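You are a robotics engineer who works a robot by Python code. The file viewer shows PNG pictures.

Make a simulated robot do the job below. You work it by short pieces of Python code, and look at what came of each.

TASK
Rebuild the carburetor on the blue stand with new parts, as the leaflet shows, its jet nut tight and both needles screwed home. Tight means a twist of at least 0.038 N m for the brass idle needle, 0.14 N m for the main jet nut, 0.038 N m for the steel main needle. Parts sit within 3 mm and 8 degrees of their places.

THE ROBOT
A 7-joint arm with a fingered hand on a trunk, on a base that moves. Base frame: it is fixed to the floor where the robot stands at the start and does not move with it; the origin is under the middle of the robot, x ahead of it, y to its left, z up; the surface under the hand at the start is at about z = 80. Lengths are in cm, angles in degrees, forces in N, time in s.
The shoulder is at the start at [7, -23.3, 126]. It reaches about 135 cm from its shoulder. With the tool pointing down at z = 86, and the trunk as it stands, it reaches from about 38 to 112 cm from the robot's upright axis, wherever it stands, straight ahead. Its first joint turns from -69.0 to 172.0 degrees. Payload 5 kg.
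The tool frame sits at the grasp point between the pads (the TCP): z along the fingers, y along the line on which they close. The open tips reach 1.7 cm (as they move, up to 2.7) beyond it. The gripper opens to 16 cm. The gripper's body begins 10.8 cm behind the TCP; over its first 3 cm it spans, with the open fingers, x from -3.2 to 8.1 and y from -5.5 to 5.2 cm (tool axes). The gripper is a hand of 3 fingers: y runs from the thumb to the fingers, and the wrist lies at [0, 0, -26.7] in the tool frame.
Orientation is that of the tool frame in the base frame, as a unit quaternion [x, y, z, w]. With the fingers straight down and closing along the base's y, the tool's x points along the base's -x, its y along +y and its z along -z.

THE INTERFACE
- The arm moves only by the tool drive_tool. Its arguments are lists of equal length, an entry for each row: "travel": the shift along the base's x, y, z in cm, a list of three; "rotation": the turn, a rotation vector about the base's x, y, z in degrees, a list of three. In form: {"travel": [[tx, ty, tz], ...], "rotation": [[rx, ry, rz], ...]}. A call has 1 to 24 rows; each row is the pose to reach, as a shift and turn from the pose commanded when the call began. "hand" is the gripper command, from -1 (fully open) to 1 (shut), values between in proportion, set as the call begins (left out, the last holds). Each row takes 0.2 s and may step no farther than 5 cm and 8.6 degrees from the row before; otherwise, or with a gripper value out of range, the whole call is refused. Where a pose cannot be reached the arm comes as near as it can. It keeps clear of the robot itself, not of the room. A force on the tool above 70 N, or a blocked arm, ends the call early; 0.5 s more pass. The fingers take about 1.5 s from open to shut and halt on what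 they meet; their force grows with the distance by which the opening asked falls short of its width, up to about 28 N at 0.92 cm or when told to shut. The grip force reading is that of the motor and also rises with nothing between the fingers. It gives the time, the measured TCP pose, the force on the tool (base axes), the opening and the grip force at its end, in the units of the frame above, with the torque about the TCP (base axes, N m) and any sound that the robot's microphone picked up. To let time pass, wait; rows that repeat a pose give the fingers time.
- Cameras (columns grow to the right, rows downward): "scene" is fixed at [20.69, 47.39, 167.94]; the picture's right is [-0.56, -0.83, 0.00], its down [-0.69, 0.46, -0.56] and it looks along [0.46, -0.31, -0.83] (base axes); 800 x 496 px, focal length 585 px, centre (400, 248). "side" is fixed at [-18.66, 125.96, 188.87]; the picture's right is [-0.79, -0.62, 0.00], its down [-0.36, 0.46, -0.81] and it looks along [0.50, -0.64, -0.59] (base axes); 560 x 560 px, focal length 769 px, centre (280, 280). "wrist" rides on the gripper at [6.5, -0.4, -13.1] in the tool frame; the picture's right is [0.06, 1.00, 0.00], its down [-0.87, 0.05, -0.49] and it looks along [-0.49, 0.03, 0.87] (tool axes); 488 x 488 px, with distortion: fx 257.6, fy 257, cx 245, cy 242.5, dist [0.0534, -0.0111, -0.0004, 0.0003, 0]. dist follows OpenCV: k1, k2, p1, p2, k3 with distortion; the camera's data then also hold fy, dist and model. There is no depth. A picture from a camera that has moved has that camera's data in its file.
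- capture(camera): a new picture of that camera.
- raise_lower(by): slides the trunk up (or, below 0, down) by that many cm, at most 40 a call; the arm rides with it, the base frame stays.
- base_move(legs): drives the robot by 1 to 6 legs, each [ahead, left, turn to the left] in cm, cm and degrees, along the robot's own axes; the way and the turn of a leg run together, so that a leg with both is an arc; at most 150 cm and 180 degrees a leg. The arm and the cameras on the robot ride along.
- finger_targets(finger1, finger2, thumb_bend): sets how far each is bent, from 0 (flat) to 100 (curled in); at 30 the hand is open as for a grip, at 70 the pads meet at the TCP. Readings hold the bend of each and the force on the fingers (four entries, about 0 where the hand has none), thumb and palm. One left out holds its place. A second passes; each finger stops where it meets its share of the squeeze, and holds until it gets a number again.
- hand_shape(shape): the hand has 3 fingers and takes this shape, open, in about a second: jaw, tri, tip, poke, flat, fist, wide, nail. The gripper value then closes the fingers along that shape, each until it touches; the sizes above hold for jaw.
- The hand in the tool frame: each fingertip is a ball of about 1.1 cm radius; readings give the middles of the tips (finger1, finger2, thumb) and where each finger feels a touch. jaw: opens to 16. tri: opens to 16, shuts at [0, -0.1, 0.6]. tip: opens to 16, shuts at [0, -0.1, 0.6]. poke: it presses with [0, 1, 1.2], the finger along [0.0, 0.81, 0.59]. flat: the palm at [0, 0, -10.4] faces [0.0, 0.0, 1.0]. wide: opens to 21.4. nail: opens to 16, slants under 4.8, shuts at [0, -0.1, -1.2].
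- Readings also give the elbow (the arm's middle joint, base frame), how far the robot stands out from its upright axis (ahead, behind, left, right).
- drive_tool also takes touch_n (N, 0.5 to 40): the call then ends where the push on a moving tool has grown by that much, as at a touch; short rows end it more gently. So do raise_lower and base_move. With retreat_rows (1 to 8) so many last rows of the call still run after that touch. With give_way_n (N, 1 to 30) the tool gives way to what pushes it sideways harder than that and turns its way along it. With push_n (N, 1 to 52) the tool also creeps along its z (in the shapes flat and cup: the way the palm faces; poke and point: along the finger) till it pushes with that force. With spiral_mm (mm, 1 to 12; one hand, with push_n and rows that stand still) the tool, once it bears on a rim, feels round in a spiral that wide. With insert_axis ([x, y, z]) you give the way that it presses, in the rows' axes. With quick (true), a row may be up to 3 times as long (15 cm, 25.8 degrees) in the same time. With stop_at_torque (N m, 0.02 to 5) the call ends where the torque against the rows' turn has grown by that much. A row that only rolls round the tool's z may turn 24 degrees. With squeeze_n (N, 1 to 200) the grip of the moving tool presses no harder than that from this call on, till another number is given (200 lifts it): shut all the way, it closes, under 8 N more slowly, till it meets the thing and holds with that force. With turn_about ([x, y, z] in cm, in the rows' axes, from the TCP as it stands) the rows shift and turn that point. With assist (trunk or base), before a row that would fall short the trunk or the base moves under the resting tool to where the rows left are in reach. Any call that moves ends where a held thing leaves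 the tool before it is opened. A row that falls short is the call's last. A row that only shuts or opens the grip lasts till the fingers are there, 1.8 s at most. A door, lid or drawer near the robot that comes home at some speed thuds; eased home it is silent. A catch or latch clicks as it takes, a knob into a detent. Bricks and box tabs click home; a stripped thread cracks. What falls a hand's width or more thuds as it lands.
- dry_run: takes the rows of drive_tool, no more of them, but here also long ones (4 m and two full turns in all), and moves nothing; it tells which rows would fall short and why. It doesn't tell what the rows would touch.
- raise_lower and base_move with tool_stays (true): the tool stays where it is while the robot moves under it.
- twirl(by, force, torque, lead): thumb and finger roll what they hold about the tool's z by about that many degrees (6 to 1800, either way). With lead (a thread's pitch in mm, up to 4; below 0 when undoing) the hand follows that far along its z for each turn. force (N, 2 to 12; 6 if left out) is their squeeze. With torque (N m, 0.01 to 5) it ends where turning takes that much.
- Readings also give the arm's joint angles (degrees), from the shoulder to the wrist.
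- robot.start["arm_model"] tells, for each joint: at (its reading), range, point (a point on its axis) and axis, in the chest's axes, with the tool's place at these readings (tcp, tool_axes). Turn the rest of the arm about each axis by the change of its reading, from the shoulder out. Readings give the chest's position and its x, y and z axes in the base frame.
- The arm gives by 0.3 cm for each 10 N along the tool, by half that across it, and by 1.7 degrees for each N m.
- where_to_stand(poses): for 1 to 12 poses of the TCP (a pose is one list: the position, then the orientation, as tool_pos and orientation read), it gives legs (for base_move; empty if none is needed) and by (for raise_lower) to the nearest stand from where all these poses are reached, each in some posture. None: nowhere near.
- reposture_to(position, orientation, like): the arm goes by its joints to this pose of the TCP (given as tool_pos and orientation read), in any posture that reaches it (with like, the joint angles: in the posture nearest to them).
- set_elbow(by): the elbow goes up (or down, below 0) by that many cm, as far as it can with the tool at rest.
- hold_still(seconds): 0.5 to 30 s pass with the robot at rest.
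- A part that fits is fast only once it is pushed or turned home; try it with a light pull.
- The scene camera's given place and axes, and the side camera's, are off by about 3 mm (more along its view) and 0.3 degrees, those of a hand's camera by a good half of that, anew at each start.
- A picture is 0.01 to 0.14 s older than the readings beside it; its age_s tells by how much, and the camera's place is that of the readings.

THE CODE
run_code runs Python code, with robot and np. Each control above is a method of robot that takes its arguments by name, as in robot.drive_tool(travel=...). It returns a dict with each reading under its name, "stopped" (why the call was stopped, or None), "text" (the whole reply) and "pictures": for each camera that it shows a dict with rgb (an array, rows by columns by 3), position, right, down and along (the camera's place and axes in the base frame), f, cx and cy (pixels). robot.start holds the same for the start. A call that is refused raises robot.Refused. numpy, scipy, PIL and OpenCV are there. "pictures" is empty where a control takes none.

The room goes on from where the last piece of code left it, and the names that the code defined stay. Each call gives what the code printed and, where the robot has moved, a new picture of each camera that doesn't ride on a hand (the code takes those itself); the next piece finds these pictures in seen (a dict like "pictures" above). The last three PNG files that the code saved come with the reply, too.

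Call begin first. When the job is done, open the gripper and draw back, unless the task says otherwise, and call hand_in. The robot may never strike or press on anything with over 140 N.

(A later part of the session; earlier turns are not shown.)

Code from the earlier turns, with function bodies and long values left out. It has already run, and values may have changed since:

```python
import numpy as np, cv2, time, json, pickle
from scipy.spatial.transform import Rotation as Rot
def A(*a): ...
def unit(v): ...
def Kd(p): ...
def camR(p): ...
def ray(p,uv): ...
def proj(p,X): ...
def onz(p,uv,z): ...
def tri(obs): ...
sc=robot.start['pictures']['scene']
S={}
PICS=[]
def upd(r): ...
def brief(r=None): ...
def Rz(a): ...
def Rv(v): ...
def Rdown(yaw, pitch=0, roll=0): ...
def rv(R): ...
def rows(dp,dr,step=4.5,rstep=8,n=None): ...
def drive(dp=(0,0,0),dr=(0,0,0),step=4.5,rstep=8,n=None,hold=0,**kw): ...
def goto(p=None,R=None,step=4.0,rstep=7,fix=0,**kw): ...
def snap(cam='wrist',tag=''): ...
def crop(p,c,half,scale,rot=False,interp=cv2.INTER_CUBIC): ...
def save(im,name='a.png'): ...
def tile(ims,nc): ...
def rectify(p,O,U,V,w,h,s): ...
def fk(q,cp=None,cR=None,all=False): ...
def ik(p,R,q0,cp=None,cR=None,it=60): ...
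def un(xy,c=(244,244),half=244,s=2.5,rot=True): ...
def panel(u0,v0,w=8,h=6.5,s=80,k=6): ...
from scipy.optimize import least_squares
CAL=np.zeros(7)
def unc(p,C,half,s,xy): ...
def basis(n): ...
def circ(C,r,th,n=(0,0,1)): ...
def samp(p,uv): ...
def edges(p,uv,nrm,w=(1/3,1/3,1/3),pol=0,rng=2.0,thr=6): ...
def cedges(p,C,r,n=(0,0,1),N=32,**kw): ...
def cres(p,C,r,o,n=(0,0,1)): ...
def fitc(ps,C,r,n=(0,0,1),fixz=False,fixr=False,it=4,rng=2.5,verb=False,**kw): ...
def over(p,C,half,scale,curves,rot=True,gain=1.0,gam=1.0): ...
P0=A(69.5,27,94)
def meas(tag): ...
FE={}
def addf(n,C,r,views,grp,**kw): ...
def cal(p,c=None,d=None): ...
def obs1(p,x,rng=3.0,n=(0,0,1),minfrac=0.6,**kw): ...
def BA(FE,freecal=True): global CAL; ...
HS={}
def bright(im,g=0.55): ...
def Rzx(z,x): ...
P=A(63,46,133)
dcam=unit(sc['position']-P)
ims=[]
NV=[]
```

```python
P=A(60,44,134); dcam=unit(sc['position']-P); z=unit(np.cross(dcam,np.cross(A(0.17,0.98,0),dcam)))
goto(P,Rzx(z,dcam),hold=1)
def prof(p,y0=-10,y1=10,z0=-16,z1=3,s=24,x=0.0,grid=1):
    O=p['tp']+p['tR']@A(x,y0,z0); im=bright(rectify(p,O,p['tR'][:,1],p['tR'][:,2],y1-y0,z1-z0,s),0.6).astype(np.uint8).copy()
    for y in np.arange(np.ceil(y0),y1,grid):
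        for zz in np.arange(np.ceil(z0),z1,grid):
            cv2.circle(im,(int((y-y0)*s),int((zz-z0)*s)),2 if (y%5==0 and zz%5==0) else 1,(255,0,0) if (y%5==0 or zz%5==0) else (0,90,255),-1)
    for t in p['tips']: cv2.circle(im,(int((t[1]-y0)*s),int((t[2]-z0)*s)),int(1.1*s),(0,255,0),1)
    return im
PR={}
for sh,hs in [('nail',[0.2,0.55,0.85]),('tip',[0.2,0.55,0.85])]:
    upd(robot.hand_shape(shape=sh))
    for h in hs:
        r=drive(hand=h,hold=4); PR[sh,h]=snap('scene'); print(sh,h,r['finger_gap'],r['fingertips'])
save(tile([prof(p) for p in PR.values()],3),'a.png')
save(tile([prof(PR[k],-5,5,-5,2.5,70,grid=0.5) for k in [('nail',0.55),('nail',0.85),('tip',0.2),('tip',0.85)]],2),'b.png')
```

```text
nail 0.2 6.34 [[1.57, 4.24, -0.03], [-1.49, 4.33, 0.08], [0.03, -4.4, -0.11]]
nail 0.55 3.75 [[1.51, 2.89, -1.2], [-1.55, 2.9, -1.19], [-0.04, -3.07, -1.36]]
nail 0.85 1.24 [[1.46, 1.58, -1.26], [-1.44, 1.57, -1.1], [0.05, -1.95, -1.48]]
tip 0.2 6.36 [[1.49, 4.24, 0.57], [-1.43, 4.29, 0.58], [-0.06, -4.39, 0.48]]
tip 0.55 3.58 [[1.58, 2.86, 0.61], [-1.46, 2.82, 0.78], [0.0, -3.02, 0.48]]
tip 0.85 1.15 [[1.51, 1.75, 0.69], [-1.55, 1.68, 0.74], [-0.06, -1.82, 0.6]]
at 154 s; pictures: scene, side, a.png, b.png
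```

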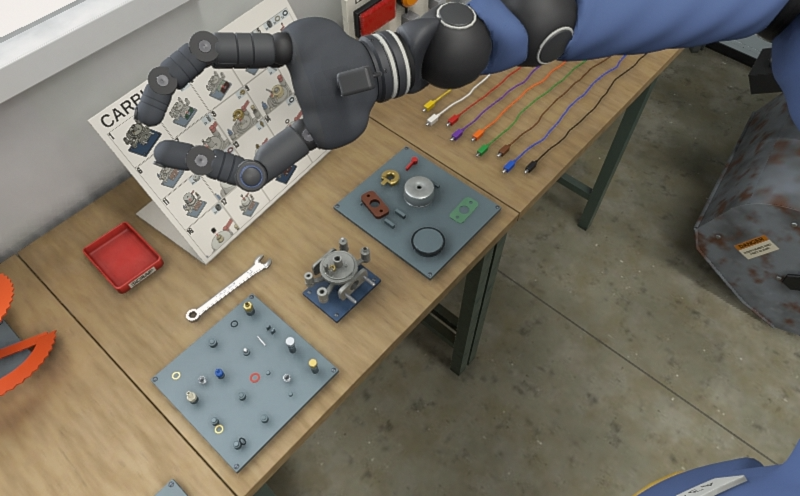

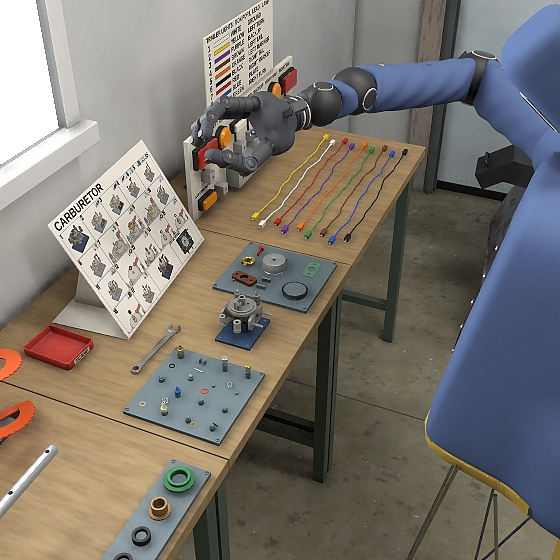

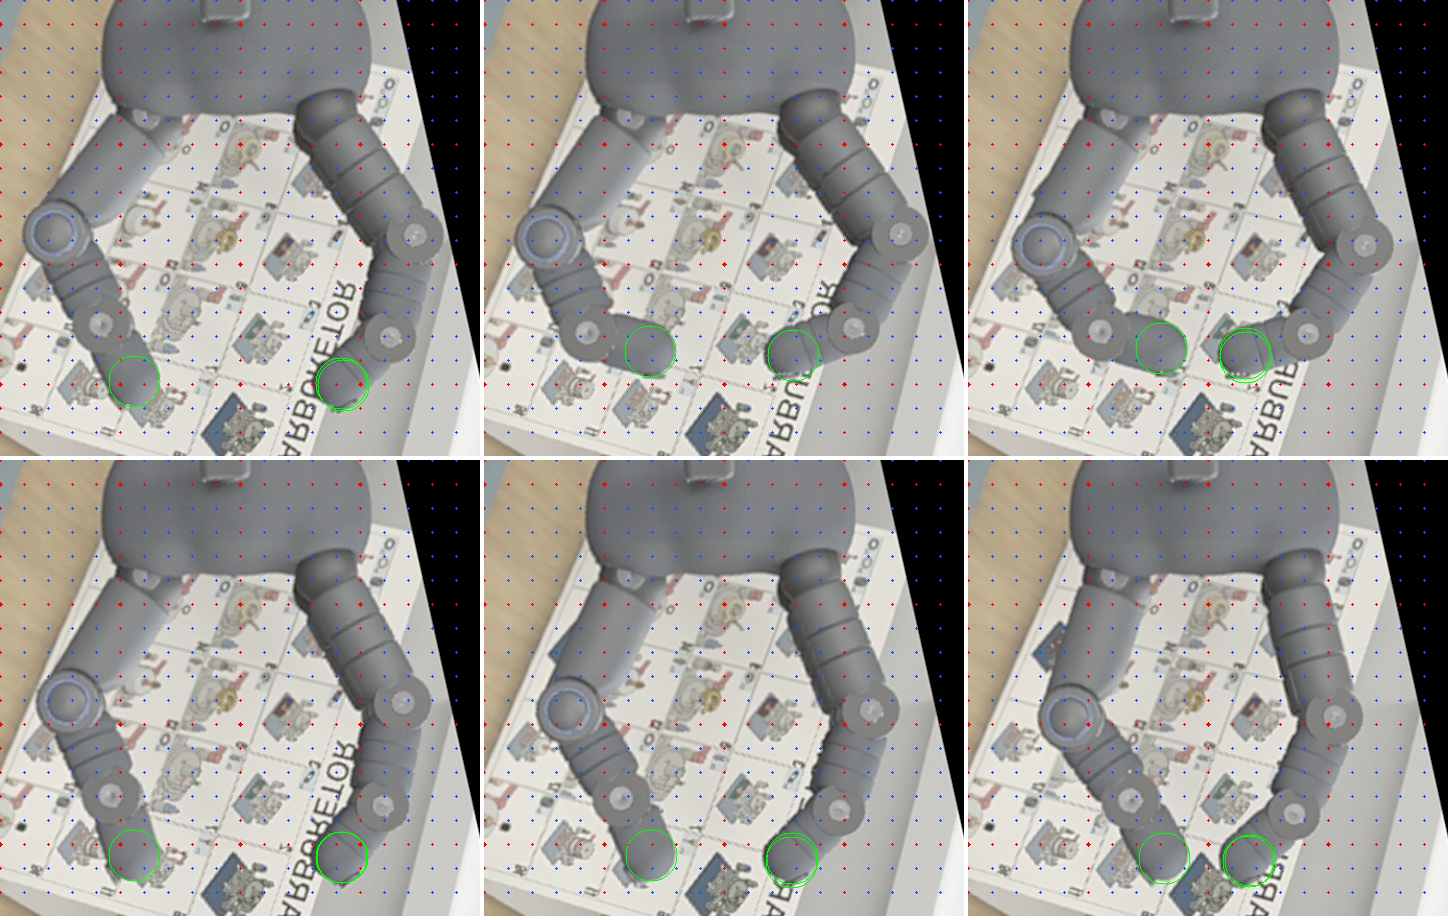

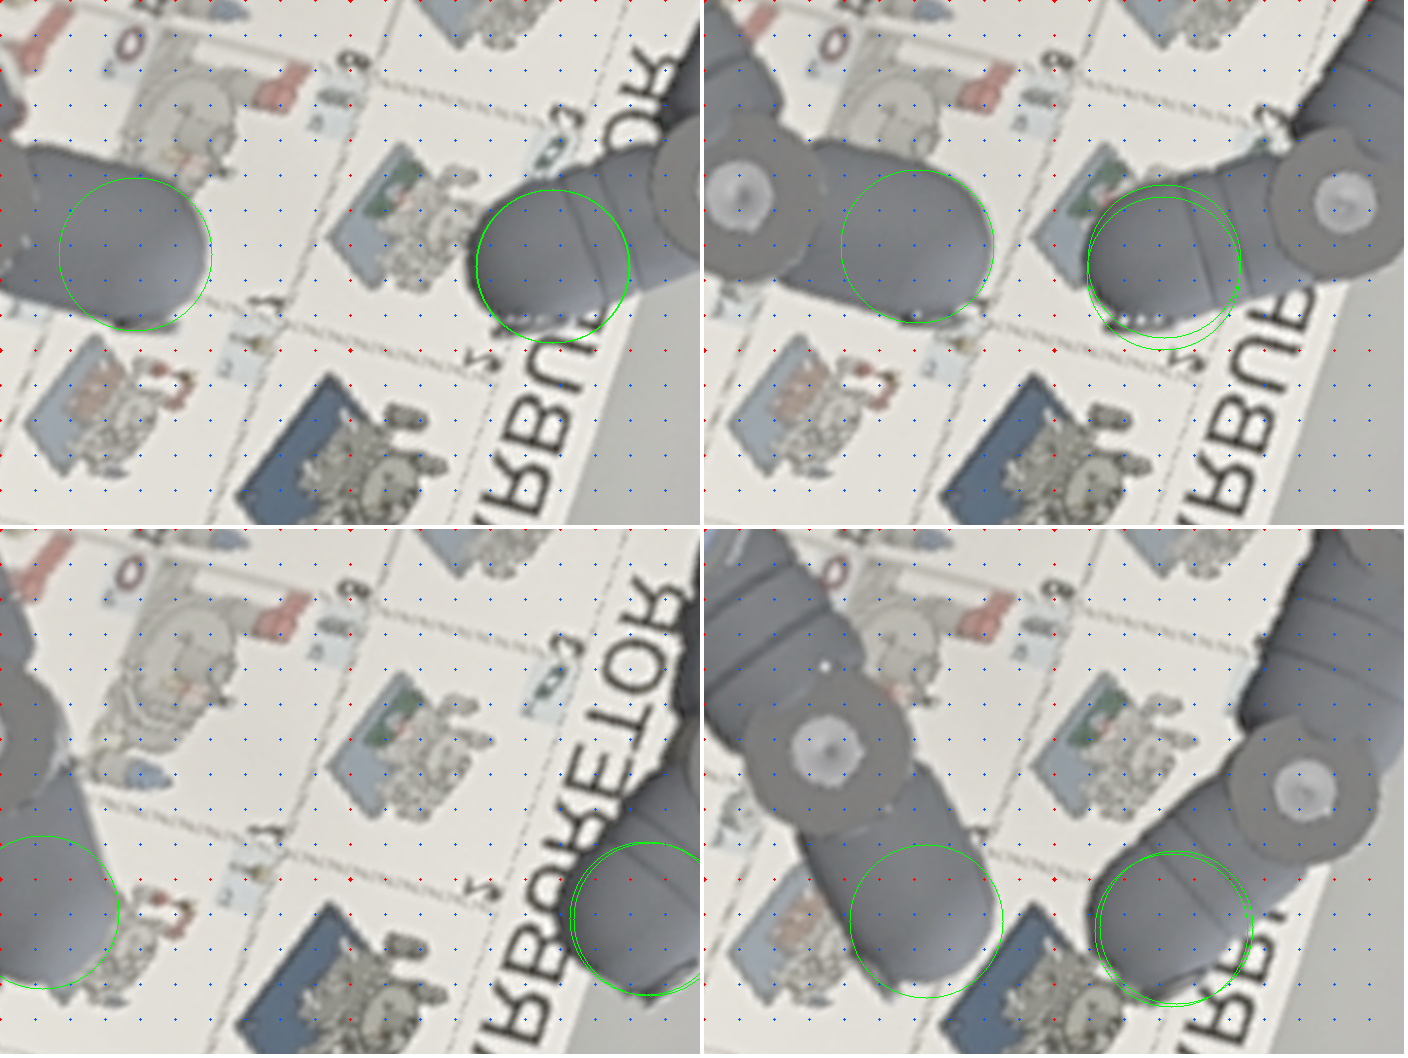

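```python
drive(hand=-1,hold=3)
goto((66,36,120),Rdown(14,0)); goto((69.5,27,100),Rdown(14,0)); goto(P0,Rdown(14,0),hold=1); print(S['r']['joint angles'],S['r']['elbow'])
lib5 = r'''
CT=A(6.5,-0.4,-13.1)
_p=PICS[22]
RCT=Rot.from_matrix([q['tR'].T@camR(q) for q in PICS if q['cam']=='wrist']).mean().as_matrix()
CT=np.mean([q['tR'].T@(q['position']-q['tp']) for q in PICS if q['cam']=='wrist'],0)
def toolpose(p):
    R=camR(p); u,_,vt=np.linalg.svd(R); R=u@vt; d=p.get('d',np.zeros(6))
    Rt=Rv(d[3:])@R@RCT.T
    return p['position']+d[:3]-Rt@CT,Rt
def t2w(p,X):
    t,R=toolpose(p); return A(X)@R.T+t
def w2t(p,X):
    t,R=toolpose(p); return (A(X)-t)@R
def loc(p,names,verb=False,minfrac=0.6,rng=3.5,sp=0.09):
    p['d']=np.zeros(6); O=[]
    for it in range(2):
        O=[]
        for n in names:
            f=FE[n]; o=obs1(p,f['x'],rng=rng if it==0 else 1.8,minfrac=minfrac,**f['kw'])
            if o is not None: O.append((n,o[0],o[1]))
        if not O:
            if verb: print('no features')
            return 0
        X=np.array([FE[n]['x'][:3] for n,_,_ in O]); uv=np.array([o[1] for o in O])
        def g(d):
            e=(proj(cal(p,None,d),X)-uv).ravel()/0.1
            return np.r_[np.sign(e)*np.sqrt(4*np.log1p(e*e/4)),d/A(sp,sp,sp*0.8,.06,.06,.06)]
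        def g0(d): return np.r_[(proj(cal(p,None,d),X)-uv).ravel()/0.3,d/A(sp,sp,sp*0.8,.06,.06,.06)]
        s=least_squares(g,least_squares(g0,p['d']).x); p['d']=s.x
    res=proj(cal(p),X)-uv
    if verb: print('loc',p['d'],[(o[0],np.linalg.norm(e).round(2)) for o,e in zip(O,res)])
    return len(O)
CARB=['tube_i','blue_i','cream_i','idle_i','blue_o','cream_o','seat_i']
'''
open('lib5.py','w').write(lib5); exec(lib5); print(CT,RCT)
def tp():
    p=snap(); loc(p,CARB); return toolpose(p)[0]
t0=tp(); c=np.zeros(3); s0=S['p'].copy()
for d in [(0.04,0,0)]*5+[(-0.04,0,0)]*6+[(0,0.04,0)]*6+[(0,-0.04,0)]*9:
    drive(d,hold=1); c+=d; t=tp(); print('cmd',c,'read',S['p']-s0,'true',t-t0)
```

```text
[115.4, 18.3, -119.8, 110.1, -62.3, 15.3, 75.1] [56.72, -10.01, 148.33]
[  6.527  -0.371 -13.04 ] [[ 0.062 -0.869 -0.49 ]
 [ 0.998  0.054  0.031]
 [-0.    -0.491  0.871]]
cmd [0.04 0.   0.  ] read [ 0.17 -0.05 -0.1 ] true [ 0.072 -0.025 -0.088]
cmd [0.08 0.   0.  ] read [ 0.11  0.07 -0.06] true [ 0.069  0.069 -0.09 ]
cmd [0.12 0.   0.  ] read [ 0.13  0.03 -0.09] true [ 0.097  0.024 -0.112]
cmd [0.16 0.   0.  ] read [ 0.13  0.03 -0.09] true [ 0.099  0.024 -0.112]
cmd [0.2 0.  0. ] read [ 0.13  0.03 -0.09] true [ 0.099  0.025 -0.114]
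cmd [0.16 0.   0.  ] read [ 0.13  0.03 -0.09] true [ 0.099  0.023 -0.112]
cmd [0.12 0.   0.  ] read [ 0.13  0.02 -0.09] true [ 0.099  0.023 -0.113]
cmd [0.08 0.   0.  ] read [ 0.07  0.04 -0.11] true [ 0.038  0.037 -0.141]
cmd [0.04 0.   0.  ] read [ 0.07  0.04 -0.11] true [ 0.041  0.042 -0.139]
cmd [-0.  0.  0.] read [-0.05 -0.05 -0.14] true [-0.031  0.06  -0.153]
cmd [-0.04  0.    0.  ] read [-0.05 -0.05 -0.14] true [-0.024  0.059 -0.163]
cmd [-0.04  0.04  0.  ] read [-0.05 -0.05 -0.14] true [-0.027  0.057 -0.157]
cmd [-0.04  0.08  0.  ] read [-0.03  0.1  -0.07] true [-0.028  0.155 -0.194]
cmd [-0.04  0.12  0.  ] read [-0.03  0.09 -0.06] true [-0.027  0.152 -0.202]
cmd [-0.04  0.16  0.  ] read [-0.03  0.1  -0.06] true [-0.022  0.154 -0.21 ]
cmd [-0.04  0.2   0.  ] read [-0.12  0.19 -0.17] true [-0.082  0.249 -0.159]
cmd [-0.04  0.24  0.  ] read [-0.05  0.32 -0.11] true [-0.076  0.327 -0.173]
cmd [-0.04  0.2   0.  ] read [-0.11  0.33 -0.06] true [-0.057  0.294 -0.123]
cmd [-0.04  0.16  0.  ] read [-0.08  0.28 -0.09] true [-0.033  0.243 -0.141]
cmd [-0.04  0.12  0.  ] read [ 0.03  0.07 -0.12] true [-0.069  0.111 -0.156]
cmd [-0.04  0.08  0.  ] read [ 0.03  0.08 -0.12] true [-0.064  0.117 -0.156]
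cmd [-0.04  0.04  0.  ] read [ 0.03  0.07 -0.12] true [-0.063  0.115 -0.161]
cmd [-0.04 -0.    0.  ] read [ 0.05  0.03 -0.14] true [-0.041  0.073 -0.178]
cmd [-0.04 -0.04  0.  ] read [ 0.06  0.03 -0.15] true [-0.041  0.071 -0.182]
cmd [-0.04 -0.08  0.  ] read [-0.14 -0.02 -0.19] true [-0.077 -0.069 -0.231]
cmd [-0.04 -0.12  0.  ] read [-0.08 -0.08 -0.04] true [-0.055 -0.104 -0.127]
at 177 s; pictures: scene, side
```

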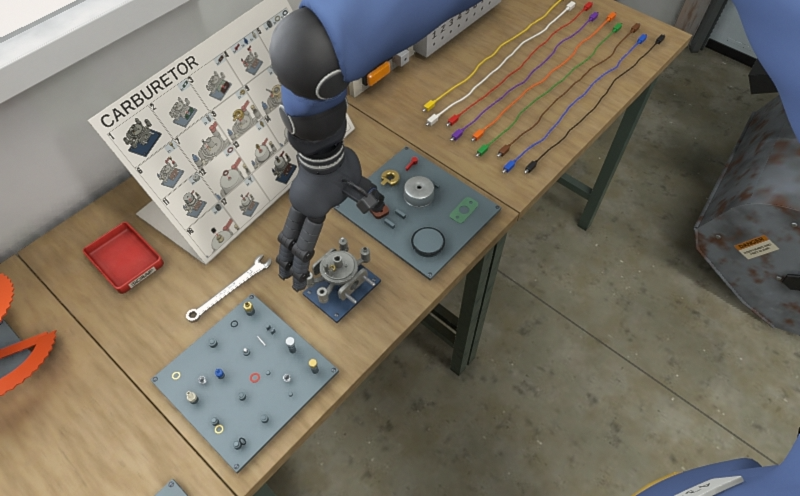

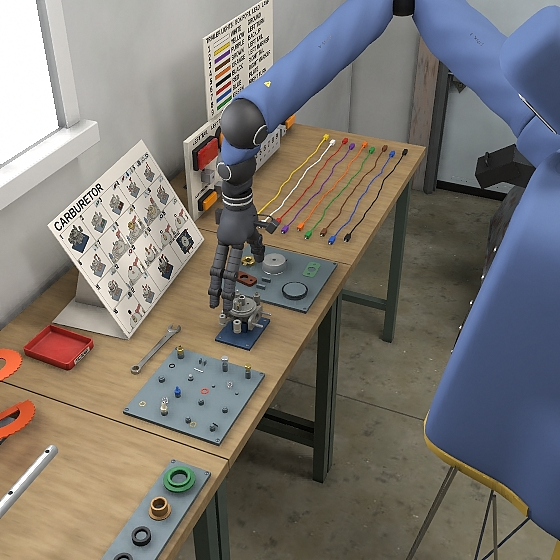

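```python
lib6 = r'''
def tcam(p,c=None):
    # the camera in the tool frame
    c=CAL if c is None else c
    if 'flt' not in p: p['flt']=p['rgb'].astype(np.float32)
    q={k:p[k] for k in('rgb','flt','cx','cy','dist')}; q['position']=CT+RCT@c[:3]; R=RCT@Rv(c[3:6])
    q['right'],q['down'],q['along']=R.T; q['f']=p['f']*(1+c[6]); q['fy']=p['fy']*(1+c[6]); q['cam']='tool'; return q
def sil(q,C,r,th):
    d=A(C)-q['position']; D=np.linalg.norm(d); d/=D
    a=unit(A(0,1,0)-d*d[1]); b=np.cross(d,a)
    return A(C)-d*r*r/D+r*np.sqrt(1-r*r/D/D)*(np.outer(np.cos(th),a)+np.outer(np.sin(th),b))
def balledges(q,C,r,th,rng=2.5):
    uv=proj(q,sil(q,C,r,th)); nr=uv-proj(q,A(C)); nr/=np.linalg.norm(nr,axis=1)[:,None]
    e,ok,b=edges(q,uv,nr,pol=1,rng=rng,thr=8); return th[ok],e[ok],nr[ok]
BR_=[1.08,1.08,1.12]
def fitball(p,k,C=None,r=None,mode='x'):
    q=tcam(p); C=A(p['tips'][k] if C is None else C).copy(); r=r or BR_[k]; C[0]=[1.5,-1.5,0][k]; C0=C.copy()
    th=np.radians(np.linspace(-62,62,25)+(0 if k==2 else 180))
    for it in range(4):
        t,e,nr=balledges(q,C,r,th,3 if it<2 else 1.25)
        if len(t)<5: return None,0
        def f(y): return np.r_[((proj(q,sil(q,A(C[0],y[0],y[1]),r,t))-e)*nr).sum(1),(y-C0[1:])*1.0]
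        s=least_squares(f,C[1:],loss='cauchy',f_scale=0.25); C[1:]=s.x
    return C,int((abs(s.fun[:-2])<0.35).sum())
def gap2h(g): return 1-g/8.0
def grip(g,hold=2,**kw): return drive(hand=float(np.clip(gap2h(g),-1,1)),hold=hold,**kw)
'''
open('lib6.py','w').write(lib6); exec(lib6)
goto((80,27,100),Rdown(14,0))
BP=[]
for sh in ['tip','nail']:
    upd(robot.hand_shape(shape=sh))
    for g in [11,8,6.4,4.8,4,3.2,2.4,1.6,1.0]:
        grip(g,hold=4); p=snap(tag=(sh,g)); BP.append(p)
        print(sh,g,S['r']['finger_gap'],p['tips'],'|',[(fitball(p,k)) for k in range(3)])
```

```text
tip 11 10.8 [[1.51, 6.66, 0.53], [-1.5, 6.51, 0.65], [0.08, -6.56, 0.54]] | [(array([1.5  , 6.78 , 0.822]), 21), (array([-1.5  ,  6.697,  0.61 ]), 25), (array([ 0.   , -6.595,  0.487]), 19)]
tip 8 7.91 [[1.48, 5.04, 0.6], [-1.49, 5.05, 0.48], [-0.04, -5.21, 0.47]] | [(array([1.5  , 5.172, 0.799]), 19), (array([-1.5  ,  5.14 ,  0.605]), 24), (array([ 0.   , -5.142,  0.483]), 19)]
tip 6.4 6.44 [[1.47, 4.22, 0.56], [-1.47, 4.29, 0.54], [-0.06, -4.34, 0.54]] | [(array([1.5  , 4.404, 0.795]), 22), (array([-1.5  ,  4.409,  0.629]), 24), (array([ 0.   , -4.319,  0.495]), 20)]
tip 4.8 4.76 [[1.48, 3.41, 0.57], [-1.46, 3.39, 0.56], [-0.02, -3.57, 0.45]] | [(array([1.5  , 3.565, 0.809]), 22), (array([-1.5  ,  3.556,  0.64 ]), 22), (array([ 0.   , -3.515,  0.531]), 20)]
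tip 4 3.93 [[1.49, 3.09, 0.55], [-1.41, 2.98, 0.6], [0.03, -3.19, 0.46]] | [(array([1.5  , 3.198, 0.812]), 24), (array([-1.5  ,  3.168,  0.637]), 22), (array([ 0.   , -3.118,  0.562]), 20)]
tip 3.2 3.19 [[1.5, 2.72, 0.74], [-1.47, 2.66, 0.54], [0.03, -2.84, 0.55]] | [(array([1.5  , 2.784, 0.823]), 23), (array([-1.5  ,  2.763,  0.649]), 22), (array([ 0.   , -2.7  ,  0.531]), 19)]
tip 2.4 2.36 [[1.5, 2.2, 0.64], [-1.64, 2.23, 0.64], [0.0, -2.43, 0.49]] | [(array([1.5  , 2.285, 0.748]), 23), (array([-1.5  ,  2.339,  0.635]), 22), (array([ 0.   , -2.284,  0.535]), 20)]
tip 1.6 1.67 [[1.55, 1.91, 0.68], [-1.45, 1.79, 0.58], [-0.08, -1.91, 0.48]] | [(array([1.5  , 1.981, 0.774]), 23), (array([-1.5  ,  1.908,  0.577]), 21), (array([ 0.   , -1.851,  0.514]), 18)]
tip 1.0 0.98 [[1.46, 1.59, 0.6], [-1.44, 1.62, 0.65], [-0.02, -1.7, 0.49]] | [(array([1.5  , 1.652, 0.801]), 24), (array([-1.5  ,  1.661,  0.624]), 23), (array([ 0.   , -1.564,  0.542]), 19)]
nail 11 10.67 [[1.45, 6.53, 0.74], [-1.41, 6.52, 0.63], [-0.05, -6.71, 0.48]] | [(array([1.5  , 6.722, 0.872]), 22), (array([-1.5  ,  6.686,  0.613]), 24), (array([ 0.   , -6.643,  0.567]), 18)]
nail 8 7.96 [[1.57, 5.0, 0.73], [-1.48, 5.04, 0.55], [0.0, -5.28, 0.44]] | [(array([1.5  , 5.214, 0.838]), 20), (array([-1.5  ,  5.149,  0.643]), 24), (array([ 0.   , -5.151,  0.484]), 20)]
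nail 6.4 6.35 [[1.5, 4.29, 0.04], [-1.45, 4.16, -0.02], [-0.03, -4.47, -0.1]] | [(array([1.5  , 4.368, 0.171]), 18), (array([-1.5  ,  4.334,  0.004]), 22), (array([ 0.   , -4.328, -0.073]), 18)]
nail 4.8 4.88 [[1.47, 3.4, -1.2], [-1.49, 3.45, -1.11], [0.03, -3.59, -1.24]] | [(array([ 1.5  ,  3.585, -1.082]), 19), (array([-1.5  ,  3.593, -1.146]), 20), (array([ 0.   , -3.5  , -1.277]), 15)]
nail 4 4.03 [[1.5, 3.04, -1.19], [-1.47, 3.1, -1.17], [0.1, -3.2, -1.23]] | [(array([ 1.5  ,  3.171, -1.057]), 20), (array([-1.5  ,  3.16 , -1.208]), 18), (array([ 0.   , -3.076, -1.326]), 14)]
nail 3.2 3.15 [[1.46, 2.73, -1.2], [-1.45, 2.67, -1.22], [0.02, -2.83, -1.32]] | [(array([ 1.5  ,  2.773, -1.01 ]), 21), (array([-1.5  ,  2.768, -1.158]), 20), (array([ 0.   , -2.704, -1.316]), 16)]
nail 2.4 2.38 [[1.49, 2.14, -1.2], [-1.53, 2.28, -1.03], [0.06, -2.36, -1.3]] | [(array([ 1.5  ,  2.356, -1.015]), 23), (array([-1.5  ,  2.354, -1.146]), 20), (array([ 0.   , -2.319, -1.343]), 16)]
nail 1.6 1.56 [[1.5, 1.8, -1.1], [-1.46, 1.78, -1.15], [-0.05, -2.01, -1.31]] | [(array([ 1.5  ,  1.935, -1.013]), 21), (array([-1.5  ,  1.938, -1.156]), 19), (array([ 0.   , -1.917, -1.335]), 20)]
nail 1.0 1.02 [[1.46, 1.68, -1.25], [-1.49, 1.66, -1.18], [0.0, -1.66, -1.28]] | [(array([ 1.5  ,  1.661, -1.081]), 21), (array([-1.5  ,  1.655, -1.142]), 16), (array([ 0.   , -1.619, -1.327]), 21)]
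at 213 s; pictures: scene, side
```

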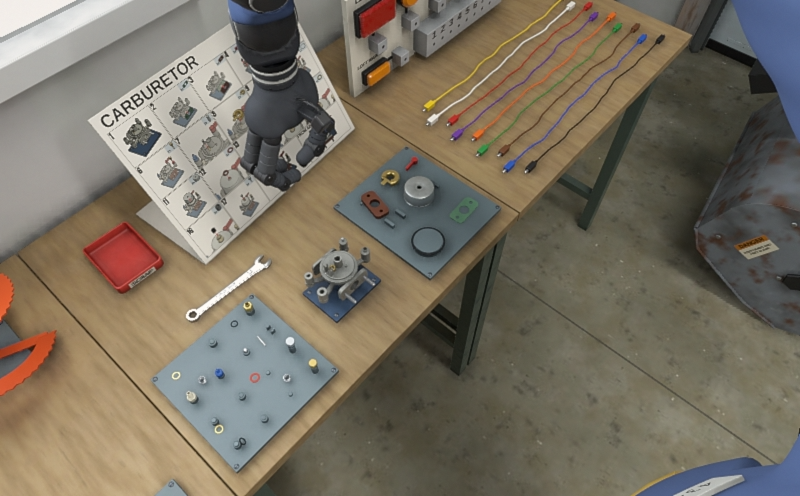

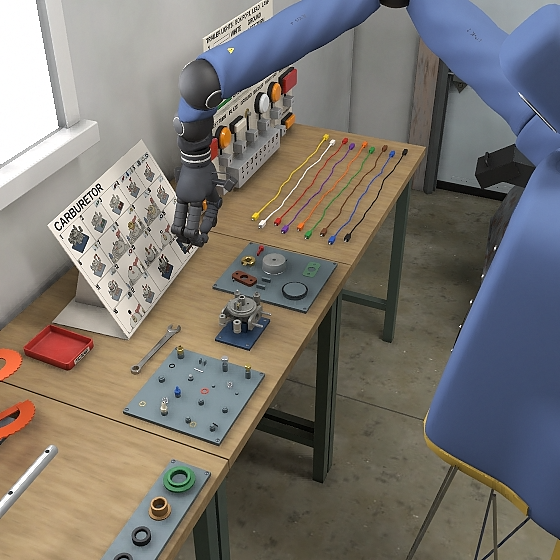

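```python
rf,rt=1.04,1.18; BR_=[rf,rf,rt]; c=CAL.copy()
for outer in range(3):
    E=[]
    for p in BP:
        for k in range(3):
            q=tcam(p,c); C=A(p['tips'][k]); C[0]=[1.5,-1.5,0][k]
            _C=CAL; CAL=c; Cf,n=fitball(p,k); CAL=_C
            th=np.radians(np.linspace(-70,70,29)+(0 if k==2 else 180))
            E.append((p,k,Cf,balledges(q,Cf,BR_[k],th,1.25)))
    def f(x):
        cc=np.r_[x[:3],CAL[3:]]; r=[]; Y=x[5:].reshape(-1,2)
        for (p,k,Cf,(t,e,nr)),y in zip(E,Y):
            q=tcam(p,cc); C=A([1.5,-1.5,0][k],y[0],y[1])
            d=((proj(q,sil(q,C,x[3] if k<2 else x[4],t))-e)*nr).sum(1)/0.2
            r.append(np.sign(d)*np.sqrt(np.log1p(d*d))); r.append((y-A(p['tips'][k][1:]))/0.05)
        r.append((x[:3]-CAL[:3])/A(.05,.07,.13))
        return np.concatenate(r)
    s=least_squares(f,np.r_[c[:3],BR_[0],BR_[2],np.concatenate([e[2][1:] for e in E])],max_nfev=12)
    c[:3]=s.x[:3]; BR_=[s.x[3],s.x[3],s.x[4]]; print(s.x[:5],np.sqrt(np.diag(np.linalg.inv(s.jac.T@s.jac)))[:5],CAL)
Y=s.x[5:].reshape(-1,3,2)
for p,y in zip(BP,Y): print(p['tag'],y.ravel())
cball=c.copy()
def overt(p,C,half,scale,curves,gam=0.6,c=None):
    q=tcam(p,c); return over(q,C,half,scale,curves,gam=gam)
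p=BP[-3]; q=tcam(p,c)
save(overt(p,(0,0,-1),(90,60),7,[sil(q,np.r_[[1.5,-1.5,0][k],Y[-3][k]],BR_[k],np.arange(48)*np.pi/24) for k in range(3)],c=c),'a.png')
```

```text
[-0.09   0.03   0.182  1.028  1.184] [0.007 0.004 0.022 0.002 0.004] [-0.063  0.02   0.017 -0.14   0.094 -0.13  -0.001]
[-0.088  0.027  0.2    1.027  1.189] [0.007 0.004 0.022 0.002 0.004] [-0.063  0.02   0.017 -0.14   0.094 -0.13  -0.001]
[-0.088  0.027  0.2    1.026  1.189] [0.007 0.004 0.022 0.002 0.004] [-0.063  0.02   0.017 -0.14   0.094 -0.13  -0.001]
('tip', 11) [ 6.566  0.662  6.542  0.608 -6.615  0.407]
('tip', 8) [ 4.999  0.659  5.     0.577 -5.179  0.402]
('tip', 6.4) [ 4.245  0.656  4.278  0.602 -4.374  0.418]
('tip', 4.8) [ 3.427  0.684  3.438  0.622 -3.575  0.424]
('tip', 4) [ 3.067  0.679  3.055  0.619 -3.186  0.455]
('tip', 3.2) [ 2.663  0.703  2.655  0.626 -2.781  0.443]
('tip', 2.4) [ 2.173  0.636  2.241  0.631 -2.37   0.44 ]
('tip', 1.6) [ 1.874  0.659  1.813  0.562 -1.939  0.405]
('tip', 1.0) [ 1.554  0.678  1.568  0.609 -1.662  0.433]
('nail', 11) [ 6.518  0.737  6.531  0.61  -6.65   0.465]
('nail', 8) [ 5.042  0.705  5.009  0.619 -5.189  0.399]
('nail', 6.4) [ 4.214  0.068  4.204 -0.01  -4.374 -0.174]
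('nail', 4.8) [ 3.448 -1.176  3.477 -1.148 -3.565 -1.295]
('nail', 4) [ 3.042 -1.153  3.051 -1.208 -3.149 -1.33 ]
('nail', 3.2) [ 2.653 -1.117  2.664 -1.171 -2.784 -1.319]
('nail', 2.4) [ 2.243 -1.113  2.253 -1.152 -2.408 -1.329]
('nail', 1.6) [ 1.832 -1.111  1.845 -1.168 -2.008 -1.315]
('nail', 1.0) [ 1.564 -1.185  1.567 -1.16  -1.712 -1.303]
at 213 s; pictures: a.png
```

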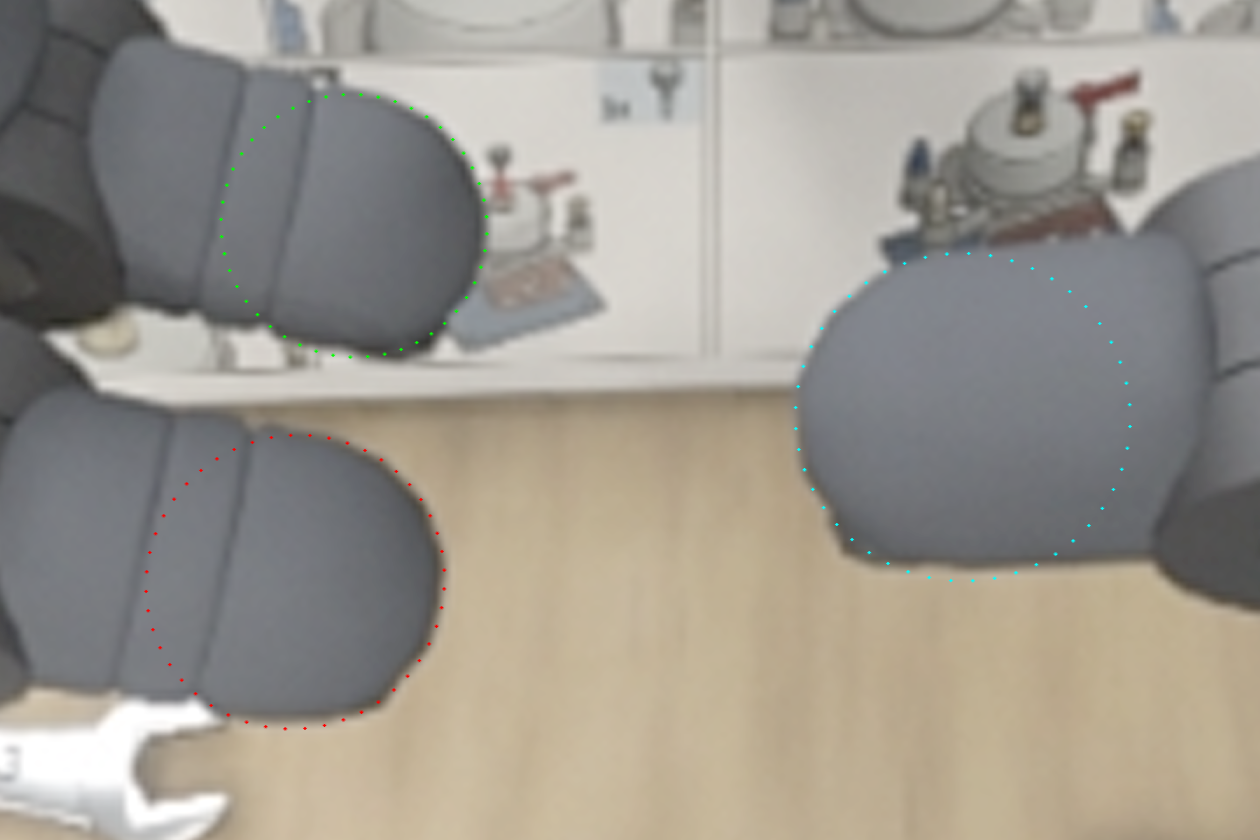

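```python
CAL=cball.copy()
for f in FE.values(): f['x'][2]-=0.16
for it in range(2): ids,D=BA(FE,freecal=False)
for n,f in FE.items(): print(n,f['x'],f['n'])
lib7 = r'''
def drive(dp=(0,0,0),dr=(0,0,0),step=4.5,rstep=8,n=None,hold=0,**kw):
    T,Q=rows(dp,dr,step,rstep,n)
    T+= [T[-1]]*hold; Q+=[Q[-1]]*hold
    return rawdrive(T,Q,**kw)
def rawdrive(T,Q,**kw):
    r=upd(robot.drive_tool(travel=[list(map(float,t)) for t in T],rotation=[list(map(float,q)) for q in Q],**kw))
    dR=Rv(Q[-1]); cp=S['cp']+A(T[-1])
    if 'turn_about' in kw: a=A(kw['turn_about']); cp=cp+a-dR@a
    S['cp']=cp; S['cR']=dR@S['cR']
    if r['stopped'] or any(k in kw for k in('push_n','give_way_n')) or np.linalg.norm(S['cp']-S['p'])>0.6 or np.linalg.norm(rv(S['cR']@S['R'].T))>1.5: sync()
    return r
def sync(): S['cp']=S['p'].copy(); S['cR']=S['R'].copy()
def goto(p=None,R=None,step=4.0,rstep=7,hold=1,**kw):
    p=S['cp'].copy() if p is None else A(p); R=S['cR'].copy() if R is None else R
    while True:
        dp=p-S['cp']; dr=rv(R@S['cR'].T)
        n=int(max(1,np.ceil(np.linalg.norm(dp)/step),np.ceil(np.linalg.norm(dr)/rstep)))
        if n<=21:
            r=drive(dp,dr,n=n,hold=hold,**kw); break
        r=drive(dp*21/n,dr*21/n,n=21,**kw)
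        if r['stopped']: break
    if r['stopped']: print('STOPPED',r['stopped']); return r
    e=np.linalg.norm(p-S['p']); er=np.linalg.norm(rv(R@S['R'].T))
    if e>0.45 or er>1.2: print('SHORT by',p-S['p'],rv(R@S['R'].T),r['joint angles'])
    return r
def yawto(yaw,p=None):
    # turn the downward tool by way of the wrist's free range (yaw -75..250)
    x=-S['cR'][:,0]; y0=np.degrees(np.arctan2(x[1],x[0])); y0=(y0+90)%360-90
    p0=S['cp'].copy(); p=p0 if p is None else A(p); n=int(np.ceil(abs(yaw-y0)/120)) or 1
    for i in range(1,n+1): r=goto(p0+(p-p0)*i/n,Rdown(y0+(yaw-y0)*i/n))
    return r
def dry(p,R):
    T,Q=rows(A(p)-S['cp'],rv(R@S['cR'].T),5,8); return robot.dry_run(travel=T[:24],rotation=Q[:24])['text']
def shape(s): return upd(robot.hand_shape(shape=s))
def wait(s=1.0): return upd(robot.hold_still(seconds=s))
'''
open('lib7.py','w').write(lib7); exec(lib7); sync()
e1=unit(np.r_[(FE['t1s1']['x']-FE['t1s3']['x']+FE['t1s0']['x']-FE['t1s2']['x']+FE['t2s0']['x']-FE['t2s2']['x']+FE['t2s1']['x']-FE['t2s3']['x'])[:2],0]); print(np.degrees(np.arctan2(e1[1],e1[0])))
shape('jaw')
yawto(194.6,(62,26,102)); print(S['r']['joint angles'],S['r']['elbow'])
print(dry((58,24.7,95),Rdown(194.6,-60))); print(dry((58,24.7,86),Rdown(194.6,-90)))
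q=S['r']['joint angles']
for pit in (-30,-60,-90):
    q,e,m=ik(A(60,25,86),Rdown(194.6,pit),q); print(q,e,m,fk(q,all=True)[2][[3,4,5]])
```

```text
CAL [-0.088  0.027  0.2   -0.14   0.094 -0.13  -0.001] sd [0. 0. 0. 0. 0. 0. 0.] rms 0.05610334552301256 159
CAL [-0.088  0.027  0.2   -0.14   0.094 -0.13  -0.001] sd [0. 0. 0. 0. 0. 0. 0.] rms 0.05610622551320675 159
tube_i [68.734 27.447 89.699  0.477] 8
blue_i [70.117 32.287 86.984  0.295] 8
cream_i [66.34  31.918 86.97   0.39 ] 8
idle_i [69.062 22.222 87.778  0.28 ] 8
blue_o [70.116 32.269 87.01   0.657] 8
cream_o [66.345 31.892 87.014  0.752] 8
seat_i [68.409 28.672 88.602  0.317] 5
red_i [61.967 47.302 80.984  0.455] 5
red_o [61.966 47.304 80.994  0.787] 5
w1_i [69.136 57.4   80.953  0.354] 5
w1_o [69.138 57.405 80.95   0.669] 5
w2_i [57.628 55.263 80.957  0.376] 5
w2_o [57.631 55.264 80.962  0.649] 5
o1_i [72.286 46.01  81.003  0.405] 5
o1_o [72.281 46.014 81.016  0.623] 5
creamN_i [63.876 56.578 83.889  0.162] 5
bowl_i [77.675  5.06  83.355  0.455] 5
gA [69.351  2.128 81.035  0.332] 5
gB [70.696 -2.047 81.074  0.326] 5
gC [70.023  0.037 81.035  0.989] 5
sA [82.379 13.468 81.804  0.316] 5
sB [77.982 13.399 81.817  0.322] 5
t1s0 [70.452 60.368 80.877  0.413] 5
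t1s1 [75.34  41.434 80.918  0.409] 4
t1s2 [51.318 55.358 80.93   0.422] 3
t1s3 [56.232 36.464 80.943  0.41 ] 3
t2s0 [84.134 19.285 80.949  0.414] 5
t2s1 [89.056  0.16  80.992  0.411] 5
t2s2 [62.109 13.532 80.972  0.423] 3
t2s3 [67.066 -5.584 80.935  0.405] 3
14.633552669750651
[131.7, 17.0, -127.8, 121.7, -49.9, 21.9, -95.3] [49.12, -8.92, 161.47]
would fall short: row 6, 7, 8 (row 6: joint 4 at its end (1 is at the shoulder); short by 1.0 cm and 8.0 degrees; the last pose is in reach with the trunk moved by 10.0 cm; with assist the robot looks for a place from which the rows are in reach)
fingertips at the last pose, as now bent (base frame): [[61.5, 16.2, 96.0], [60.0, 15.9, 93.4], [56.0, 33.7, 94.8]]
would fall short: row 6, 7, 8, 9, 10, 11, 12 (row 6: joint 4 at its end (1 is at the shoulder); short by 0.3 cm and 2.0 degrees; another posture of the arm reaches the last pose; with assist the robot looks for a place from which the rows are in reach)
fingertips at the last pose, as now bent (base frame): [[60.9, 16.0, 87.5], [60.8, 16.1, 84.5], [56.1, 33.7, 86.0]]
[ 101.678   23.999 -117.652  135.879  -67.988  -38.311  -86.486] 6.679056443929768e-14 8.121489145054738 [[ 58.719 -15.084 135.9  ]
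 [ 48.311  22.334 118.427]
 [ 47.092  21.656 109.099]]
[  66.861   37.733  -98.315  140.313  -58.251  -88.751 -122.228] 2.089467392734031e-12 3.6874575472210154 [[ 49.5   -26.708 108.105]
 [ 42.599  15.279 106.351]
 [ 37.647  19.193  99.343]]
[  80.346   18.636 -136.558  131.809  -54.898 -115.     -89.68 ] 10.19803599944948 0.0 [[ 59.629 -10.796 115.189]
 [ 39.145  19.616  93.526]
 [ 33.495  18.113  86.125]]
at 220 s; pictures: scene, side
```

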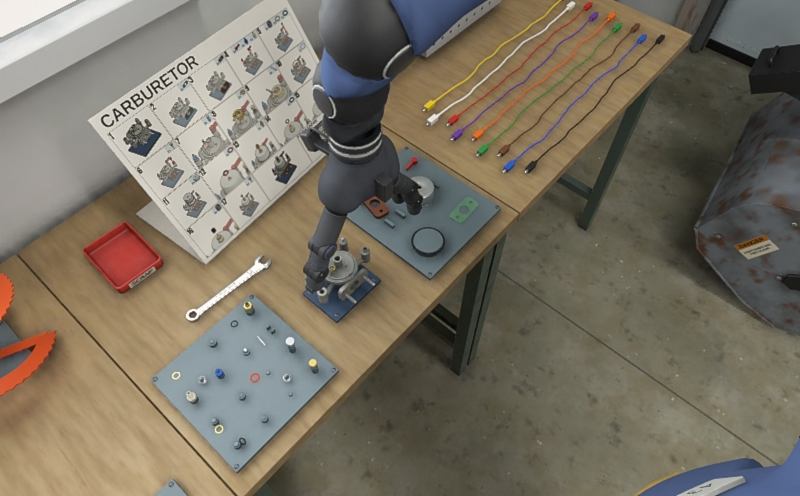

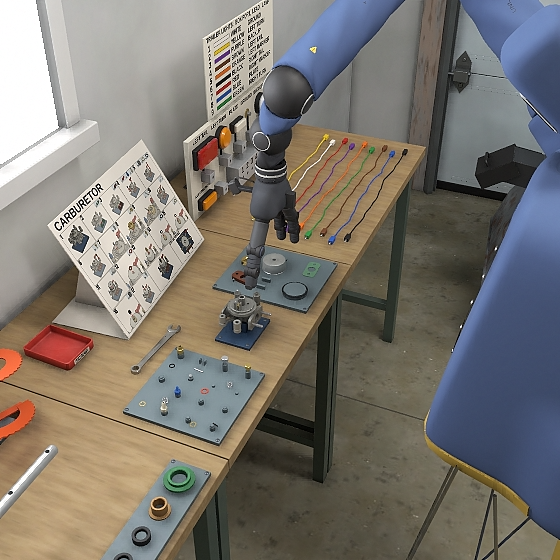

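```python
shape('wide')
XV=[]
for P,yaw in [((66,27,96),194.6),((62,36,96),194.6),((66,18,96),194.6),((76,16,98),194.6),((70,27,110),104),((70,38,96),14.6),((78,28,95),14.6),((72,17,96),14.6),((64,26,94),14.6),((72,27,112),14.6)]:
    yawto(yaw,P); XV.append(snap(tag=('x',P,yaw)))
def visible(p,X):
    q=cal(p); u=proj(q,X[:3]); 
    return (X[:3]-q['position'])@q['along']>5 and u.min()>10 and u.max()<478 and u[1]<400 and (u[1]<215 or 85<u[0]<400)
for p in XV:
    n=[k for k,f in FE.items() if visible(p,f['x'])]
    loc(p,n,sp=0.2); 
    for k in n: FE[k]['views']=FE[k]['views']+[p]
for it in range(3): ids,D=BA(FE,freecal=True)
for i,d in zip(ids,D): print(i,PICS[i]['tag'],d)
for n,f in FE.items(): print(n,f['x'],f['n'])
```

```text
CAL [-0.038  0.041  0.076 -0.104  0.023 -0.037  0.001] sd [0.017 0.04  0.071 0.022 0.03  0.047 0.001] rms 0.07037187489133406 315
CAL [-0.038  0.041  0.078 -0.105  0.024 -0.037  0.001] sd [0.017 0.04  0.071 0.022 0.03  0.047 0.001] rms 0.07071230807597718 319
CAL [-0.038  0.041  0.078 -0.105  0.024 -0.037  0.001] sd [0.017 0.04  0.071 0.022 0.03  0.047 0.001] rms 0.0707141149995763 319
22 ('carb', 14, -25) [-0.073  0.115  0.037  0.061  0.016  0.002]
23 ('carb', 14, 10) [ 0.001 -0.086 -0.018 -0.008 -0.029  0.021]
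24 ('carb', -35, 0) [ 0.02   0.045 -0.037  0.041 -0.023 -0.04 ]
25 ('carb', 59, 0) [-0.043 -0.018 -0.08  -0.002  0.006  0.016]
26 ('carb', 104, 0) [-0.015 -0.011  0.047 -0.013 -0.02  -0.027]
27 ('carb', 149, 0) [ 0.077  0.065  0.02   0.015 -0.017 -0.018]
38 down [-0.091 -0.006  0.007  0.017  0.051 -0.04 ]
44 (0, -2, 0) [-0.001 -0.152 -0.067 -0.069  0.033 -0.032]
113 ('x', (66, 27, 96), 194.6) [-0.032 -0.067 -0.018  0.044 -0.032 -0.005]
114 ('x', (62, 36, 96), 194.6) [-0.049  0.033  0.051 -0.043  0.018 -0.027]
115 ('x', (66, 18, 96), 194.6) [-0.     0.052  0.04   0.018 -0.021 -0.035]
116 ('x', (76, 16, 98), 194.6) [ 0.081 -0.051 -0.025 -0.038  0.048  0.04 ]
117 ('x', (70, 27, 110), 104) [ 0.054  0.053  0.113  0.031 -0.025  0.123]
118 ('x', (70, 38, 96), 14.6) [-0.061 -0.053 -0.017 -0.05   0.038 -0.041]
119 ('x', (78, 28, 95), 14.6) [-0.052  0.105 -0.015  0.028  0.06  -0.017]
120 ('x', (72, 17, 96), 14.6) [ 0.073 -0.006  0.066  0.    -0.046 -0.013]
121 ('x', (64, 26, 94), 14.6) [-0.04   0.13  -0.013  0.017  0.019 -0.061]
122 ('x', (72, 27, 112), 14.6) [0.093 0.083 0.008 0.059 0.041 0.026]
28 ('t1', 14, -25) [ 0.005 -0.008 -0.007  0.034  0.002  0.031]
29 ('t1', 14, 10) [ 0.055 -0.108 -0.059 -0.046 -0.011 -0.021]
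30 ('t1', -35, 0) [ 0.02  -0.044  0.06  -0.045 -0.073 -0.005]
31 ('t1', 59, 0) [ 0.009  0.077  0.026  0.013 -0.037 -0.02 ]
32 ('t1', 104, 0) [-0.033 -0.106 -0.014 -0.004  0.044  0.095]
33 ('t2', 14, -25) [ 0.021  0.013 -0.033  0.019  0.009 -0.032]
34 ('t2', 14, 10) [ 0.012  0.017  0.018 -0.02  -0.05  -0.013]
35 ('t2', -35, 0) [-0.015 -0.116 -0.018 -0.053 -0.004  0.003]
36 ('t2', 59, 0) [-0.016  0.01  -0.011  0.012  0.062  0.079]
37 ('t2', 104, 0) [ 0.001  0.035 -0.06   0.015 -0.097 -0.048]
tube_i [68.709 27.475 89.553  0.474] 18
blue_i [70.124 32.379 86.789  0.292] 17
cream_i [66.298 32.009 86.782  0.391] 17
idle_i [69.033 22.182 87.586  0.282] 18
blue_o [70.126 32.36  86.823  0.665] 17
cream_o [66.3   31.991 86.825  0.765] 17
seat_i [68.383 28.725 88.433  0.314] 13
red_i [61.948 47.271 81.028  0.451] 10
red_o [61.947 47.271 81.025  0.79 ] 10
w1_i [69.15  57.377 80.99   0.351] 6
w1_o [69.152 57.381 80.989  0.677] 7
w2_i [57.612 55.265 80.978  0.374] 8
w2_o [57.615 55.264 80.986  0.65 ] 8
o1_i [72.292 45.956 81.039  0.403] 11
o1_o [72.296 45.961 81.039  0.627] 11
creamN_i [63.875 56.565 83.938  0.156] 8
bowl_i [77.641  5.045 83.426  0.447] 9
gA [69.309  2.126 81.093  0.321] 10
gB [70.643 -2.057 81.111  0.315] 9
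gC [69.979  0.034 81.097  0.983] 9
sA [82.358 13.435 81.883  0.316] 11
sB [77.962 13.385 81.879  0.322] 12
t1s0 [70.479 60.355 80.902  0.431] 7
t1s1 [75.35  41.361 80.955  0.411] 9
t1s2 [51.268 55.379 80.925  0.428] 5
t1s3 [56.181 36.407 80.974  0.416] 9
t2s0 [84.131 19.269 80.991  0.417] 11
t2s1 [89.068  0.114 80.993  0.411] 7
t2s2 [62.071 13.579 80.979  0.412] 10
t2s3 [67.007 -5.587 80.991  0.405] 5
at 239 s; pictures: scene, side
```

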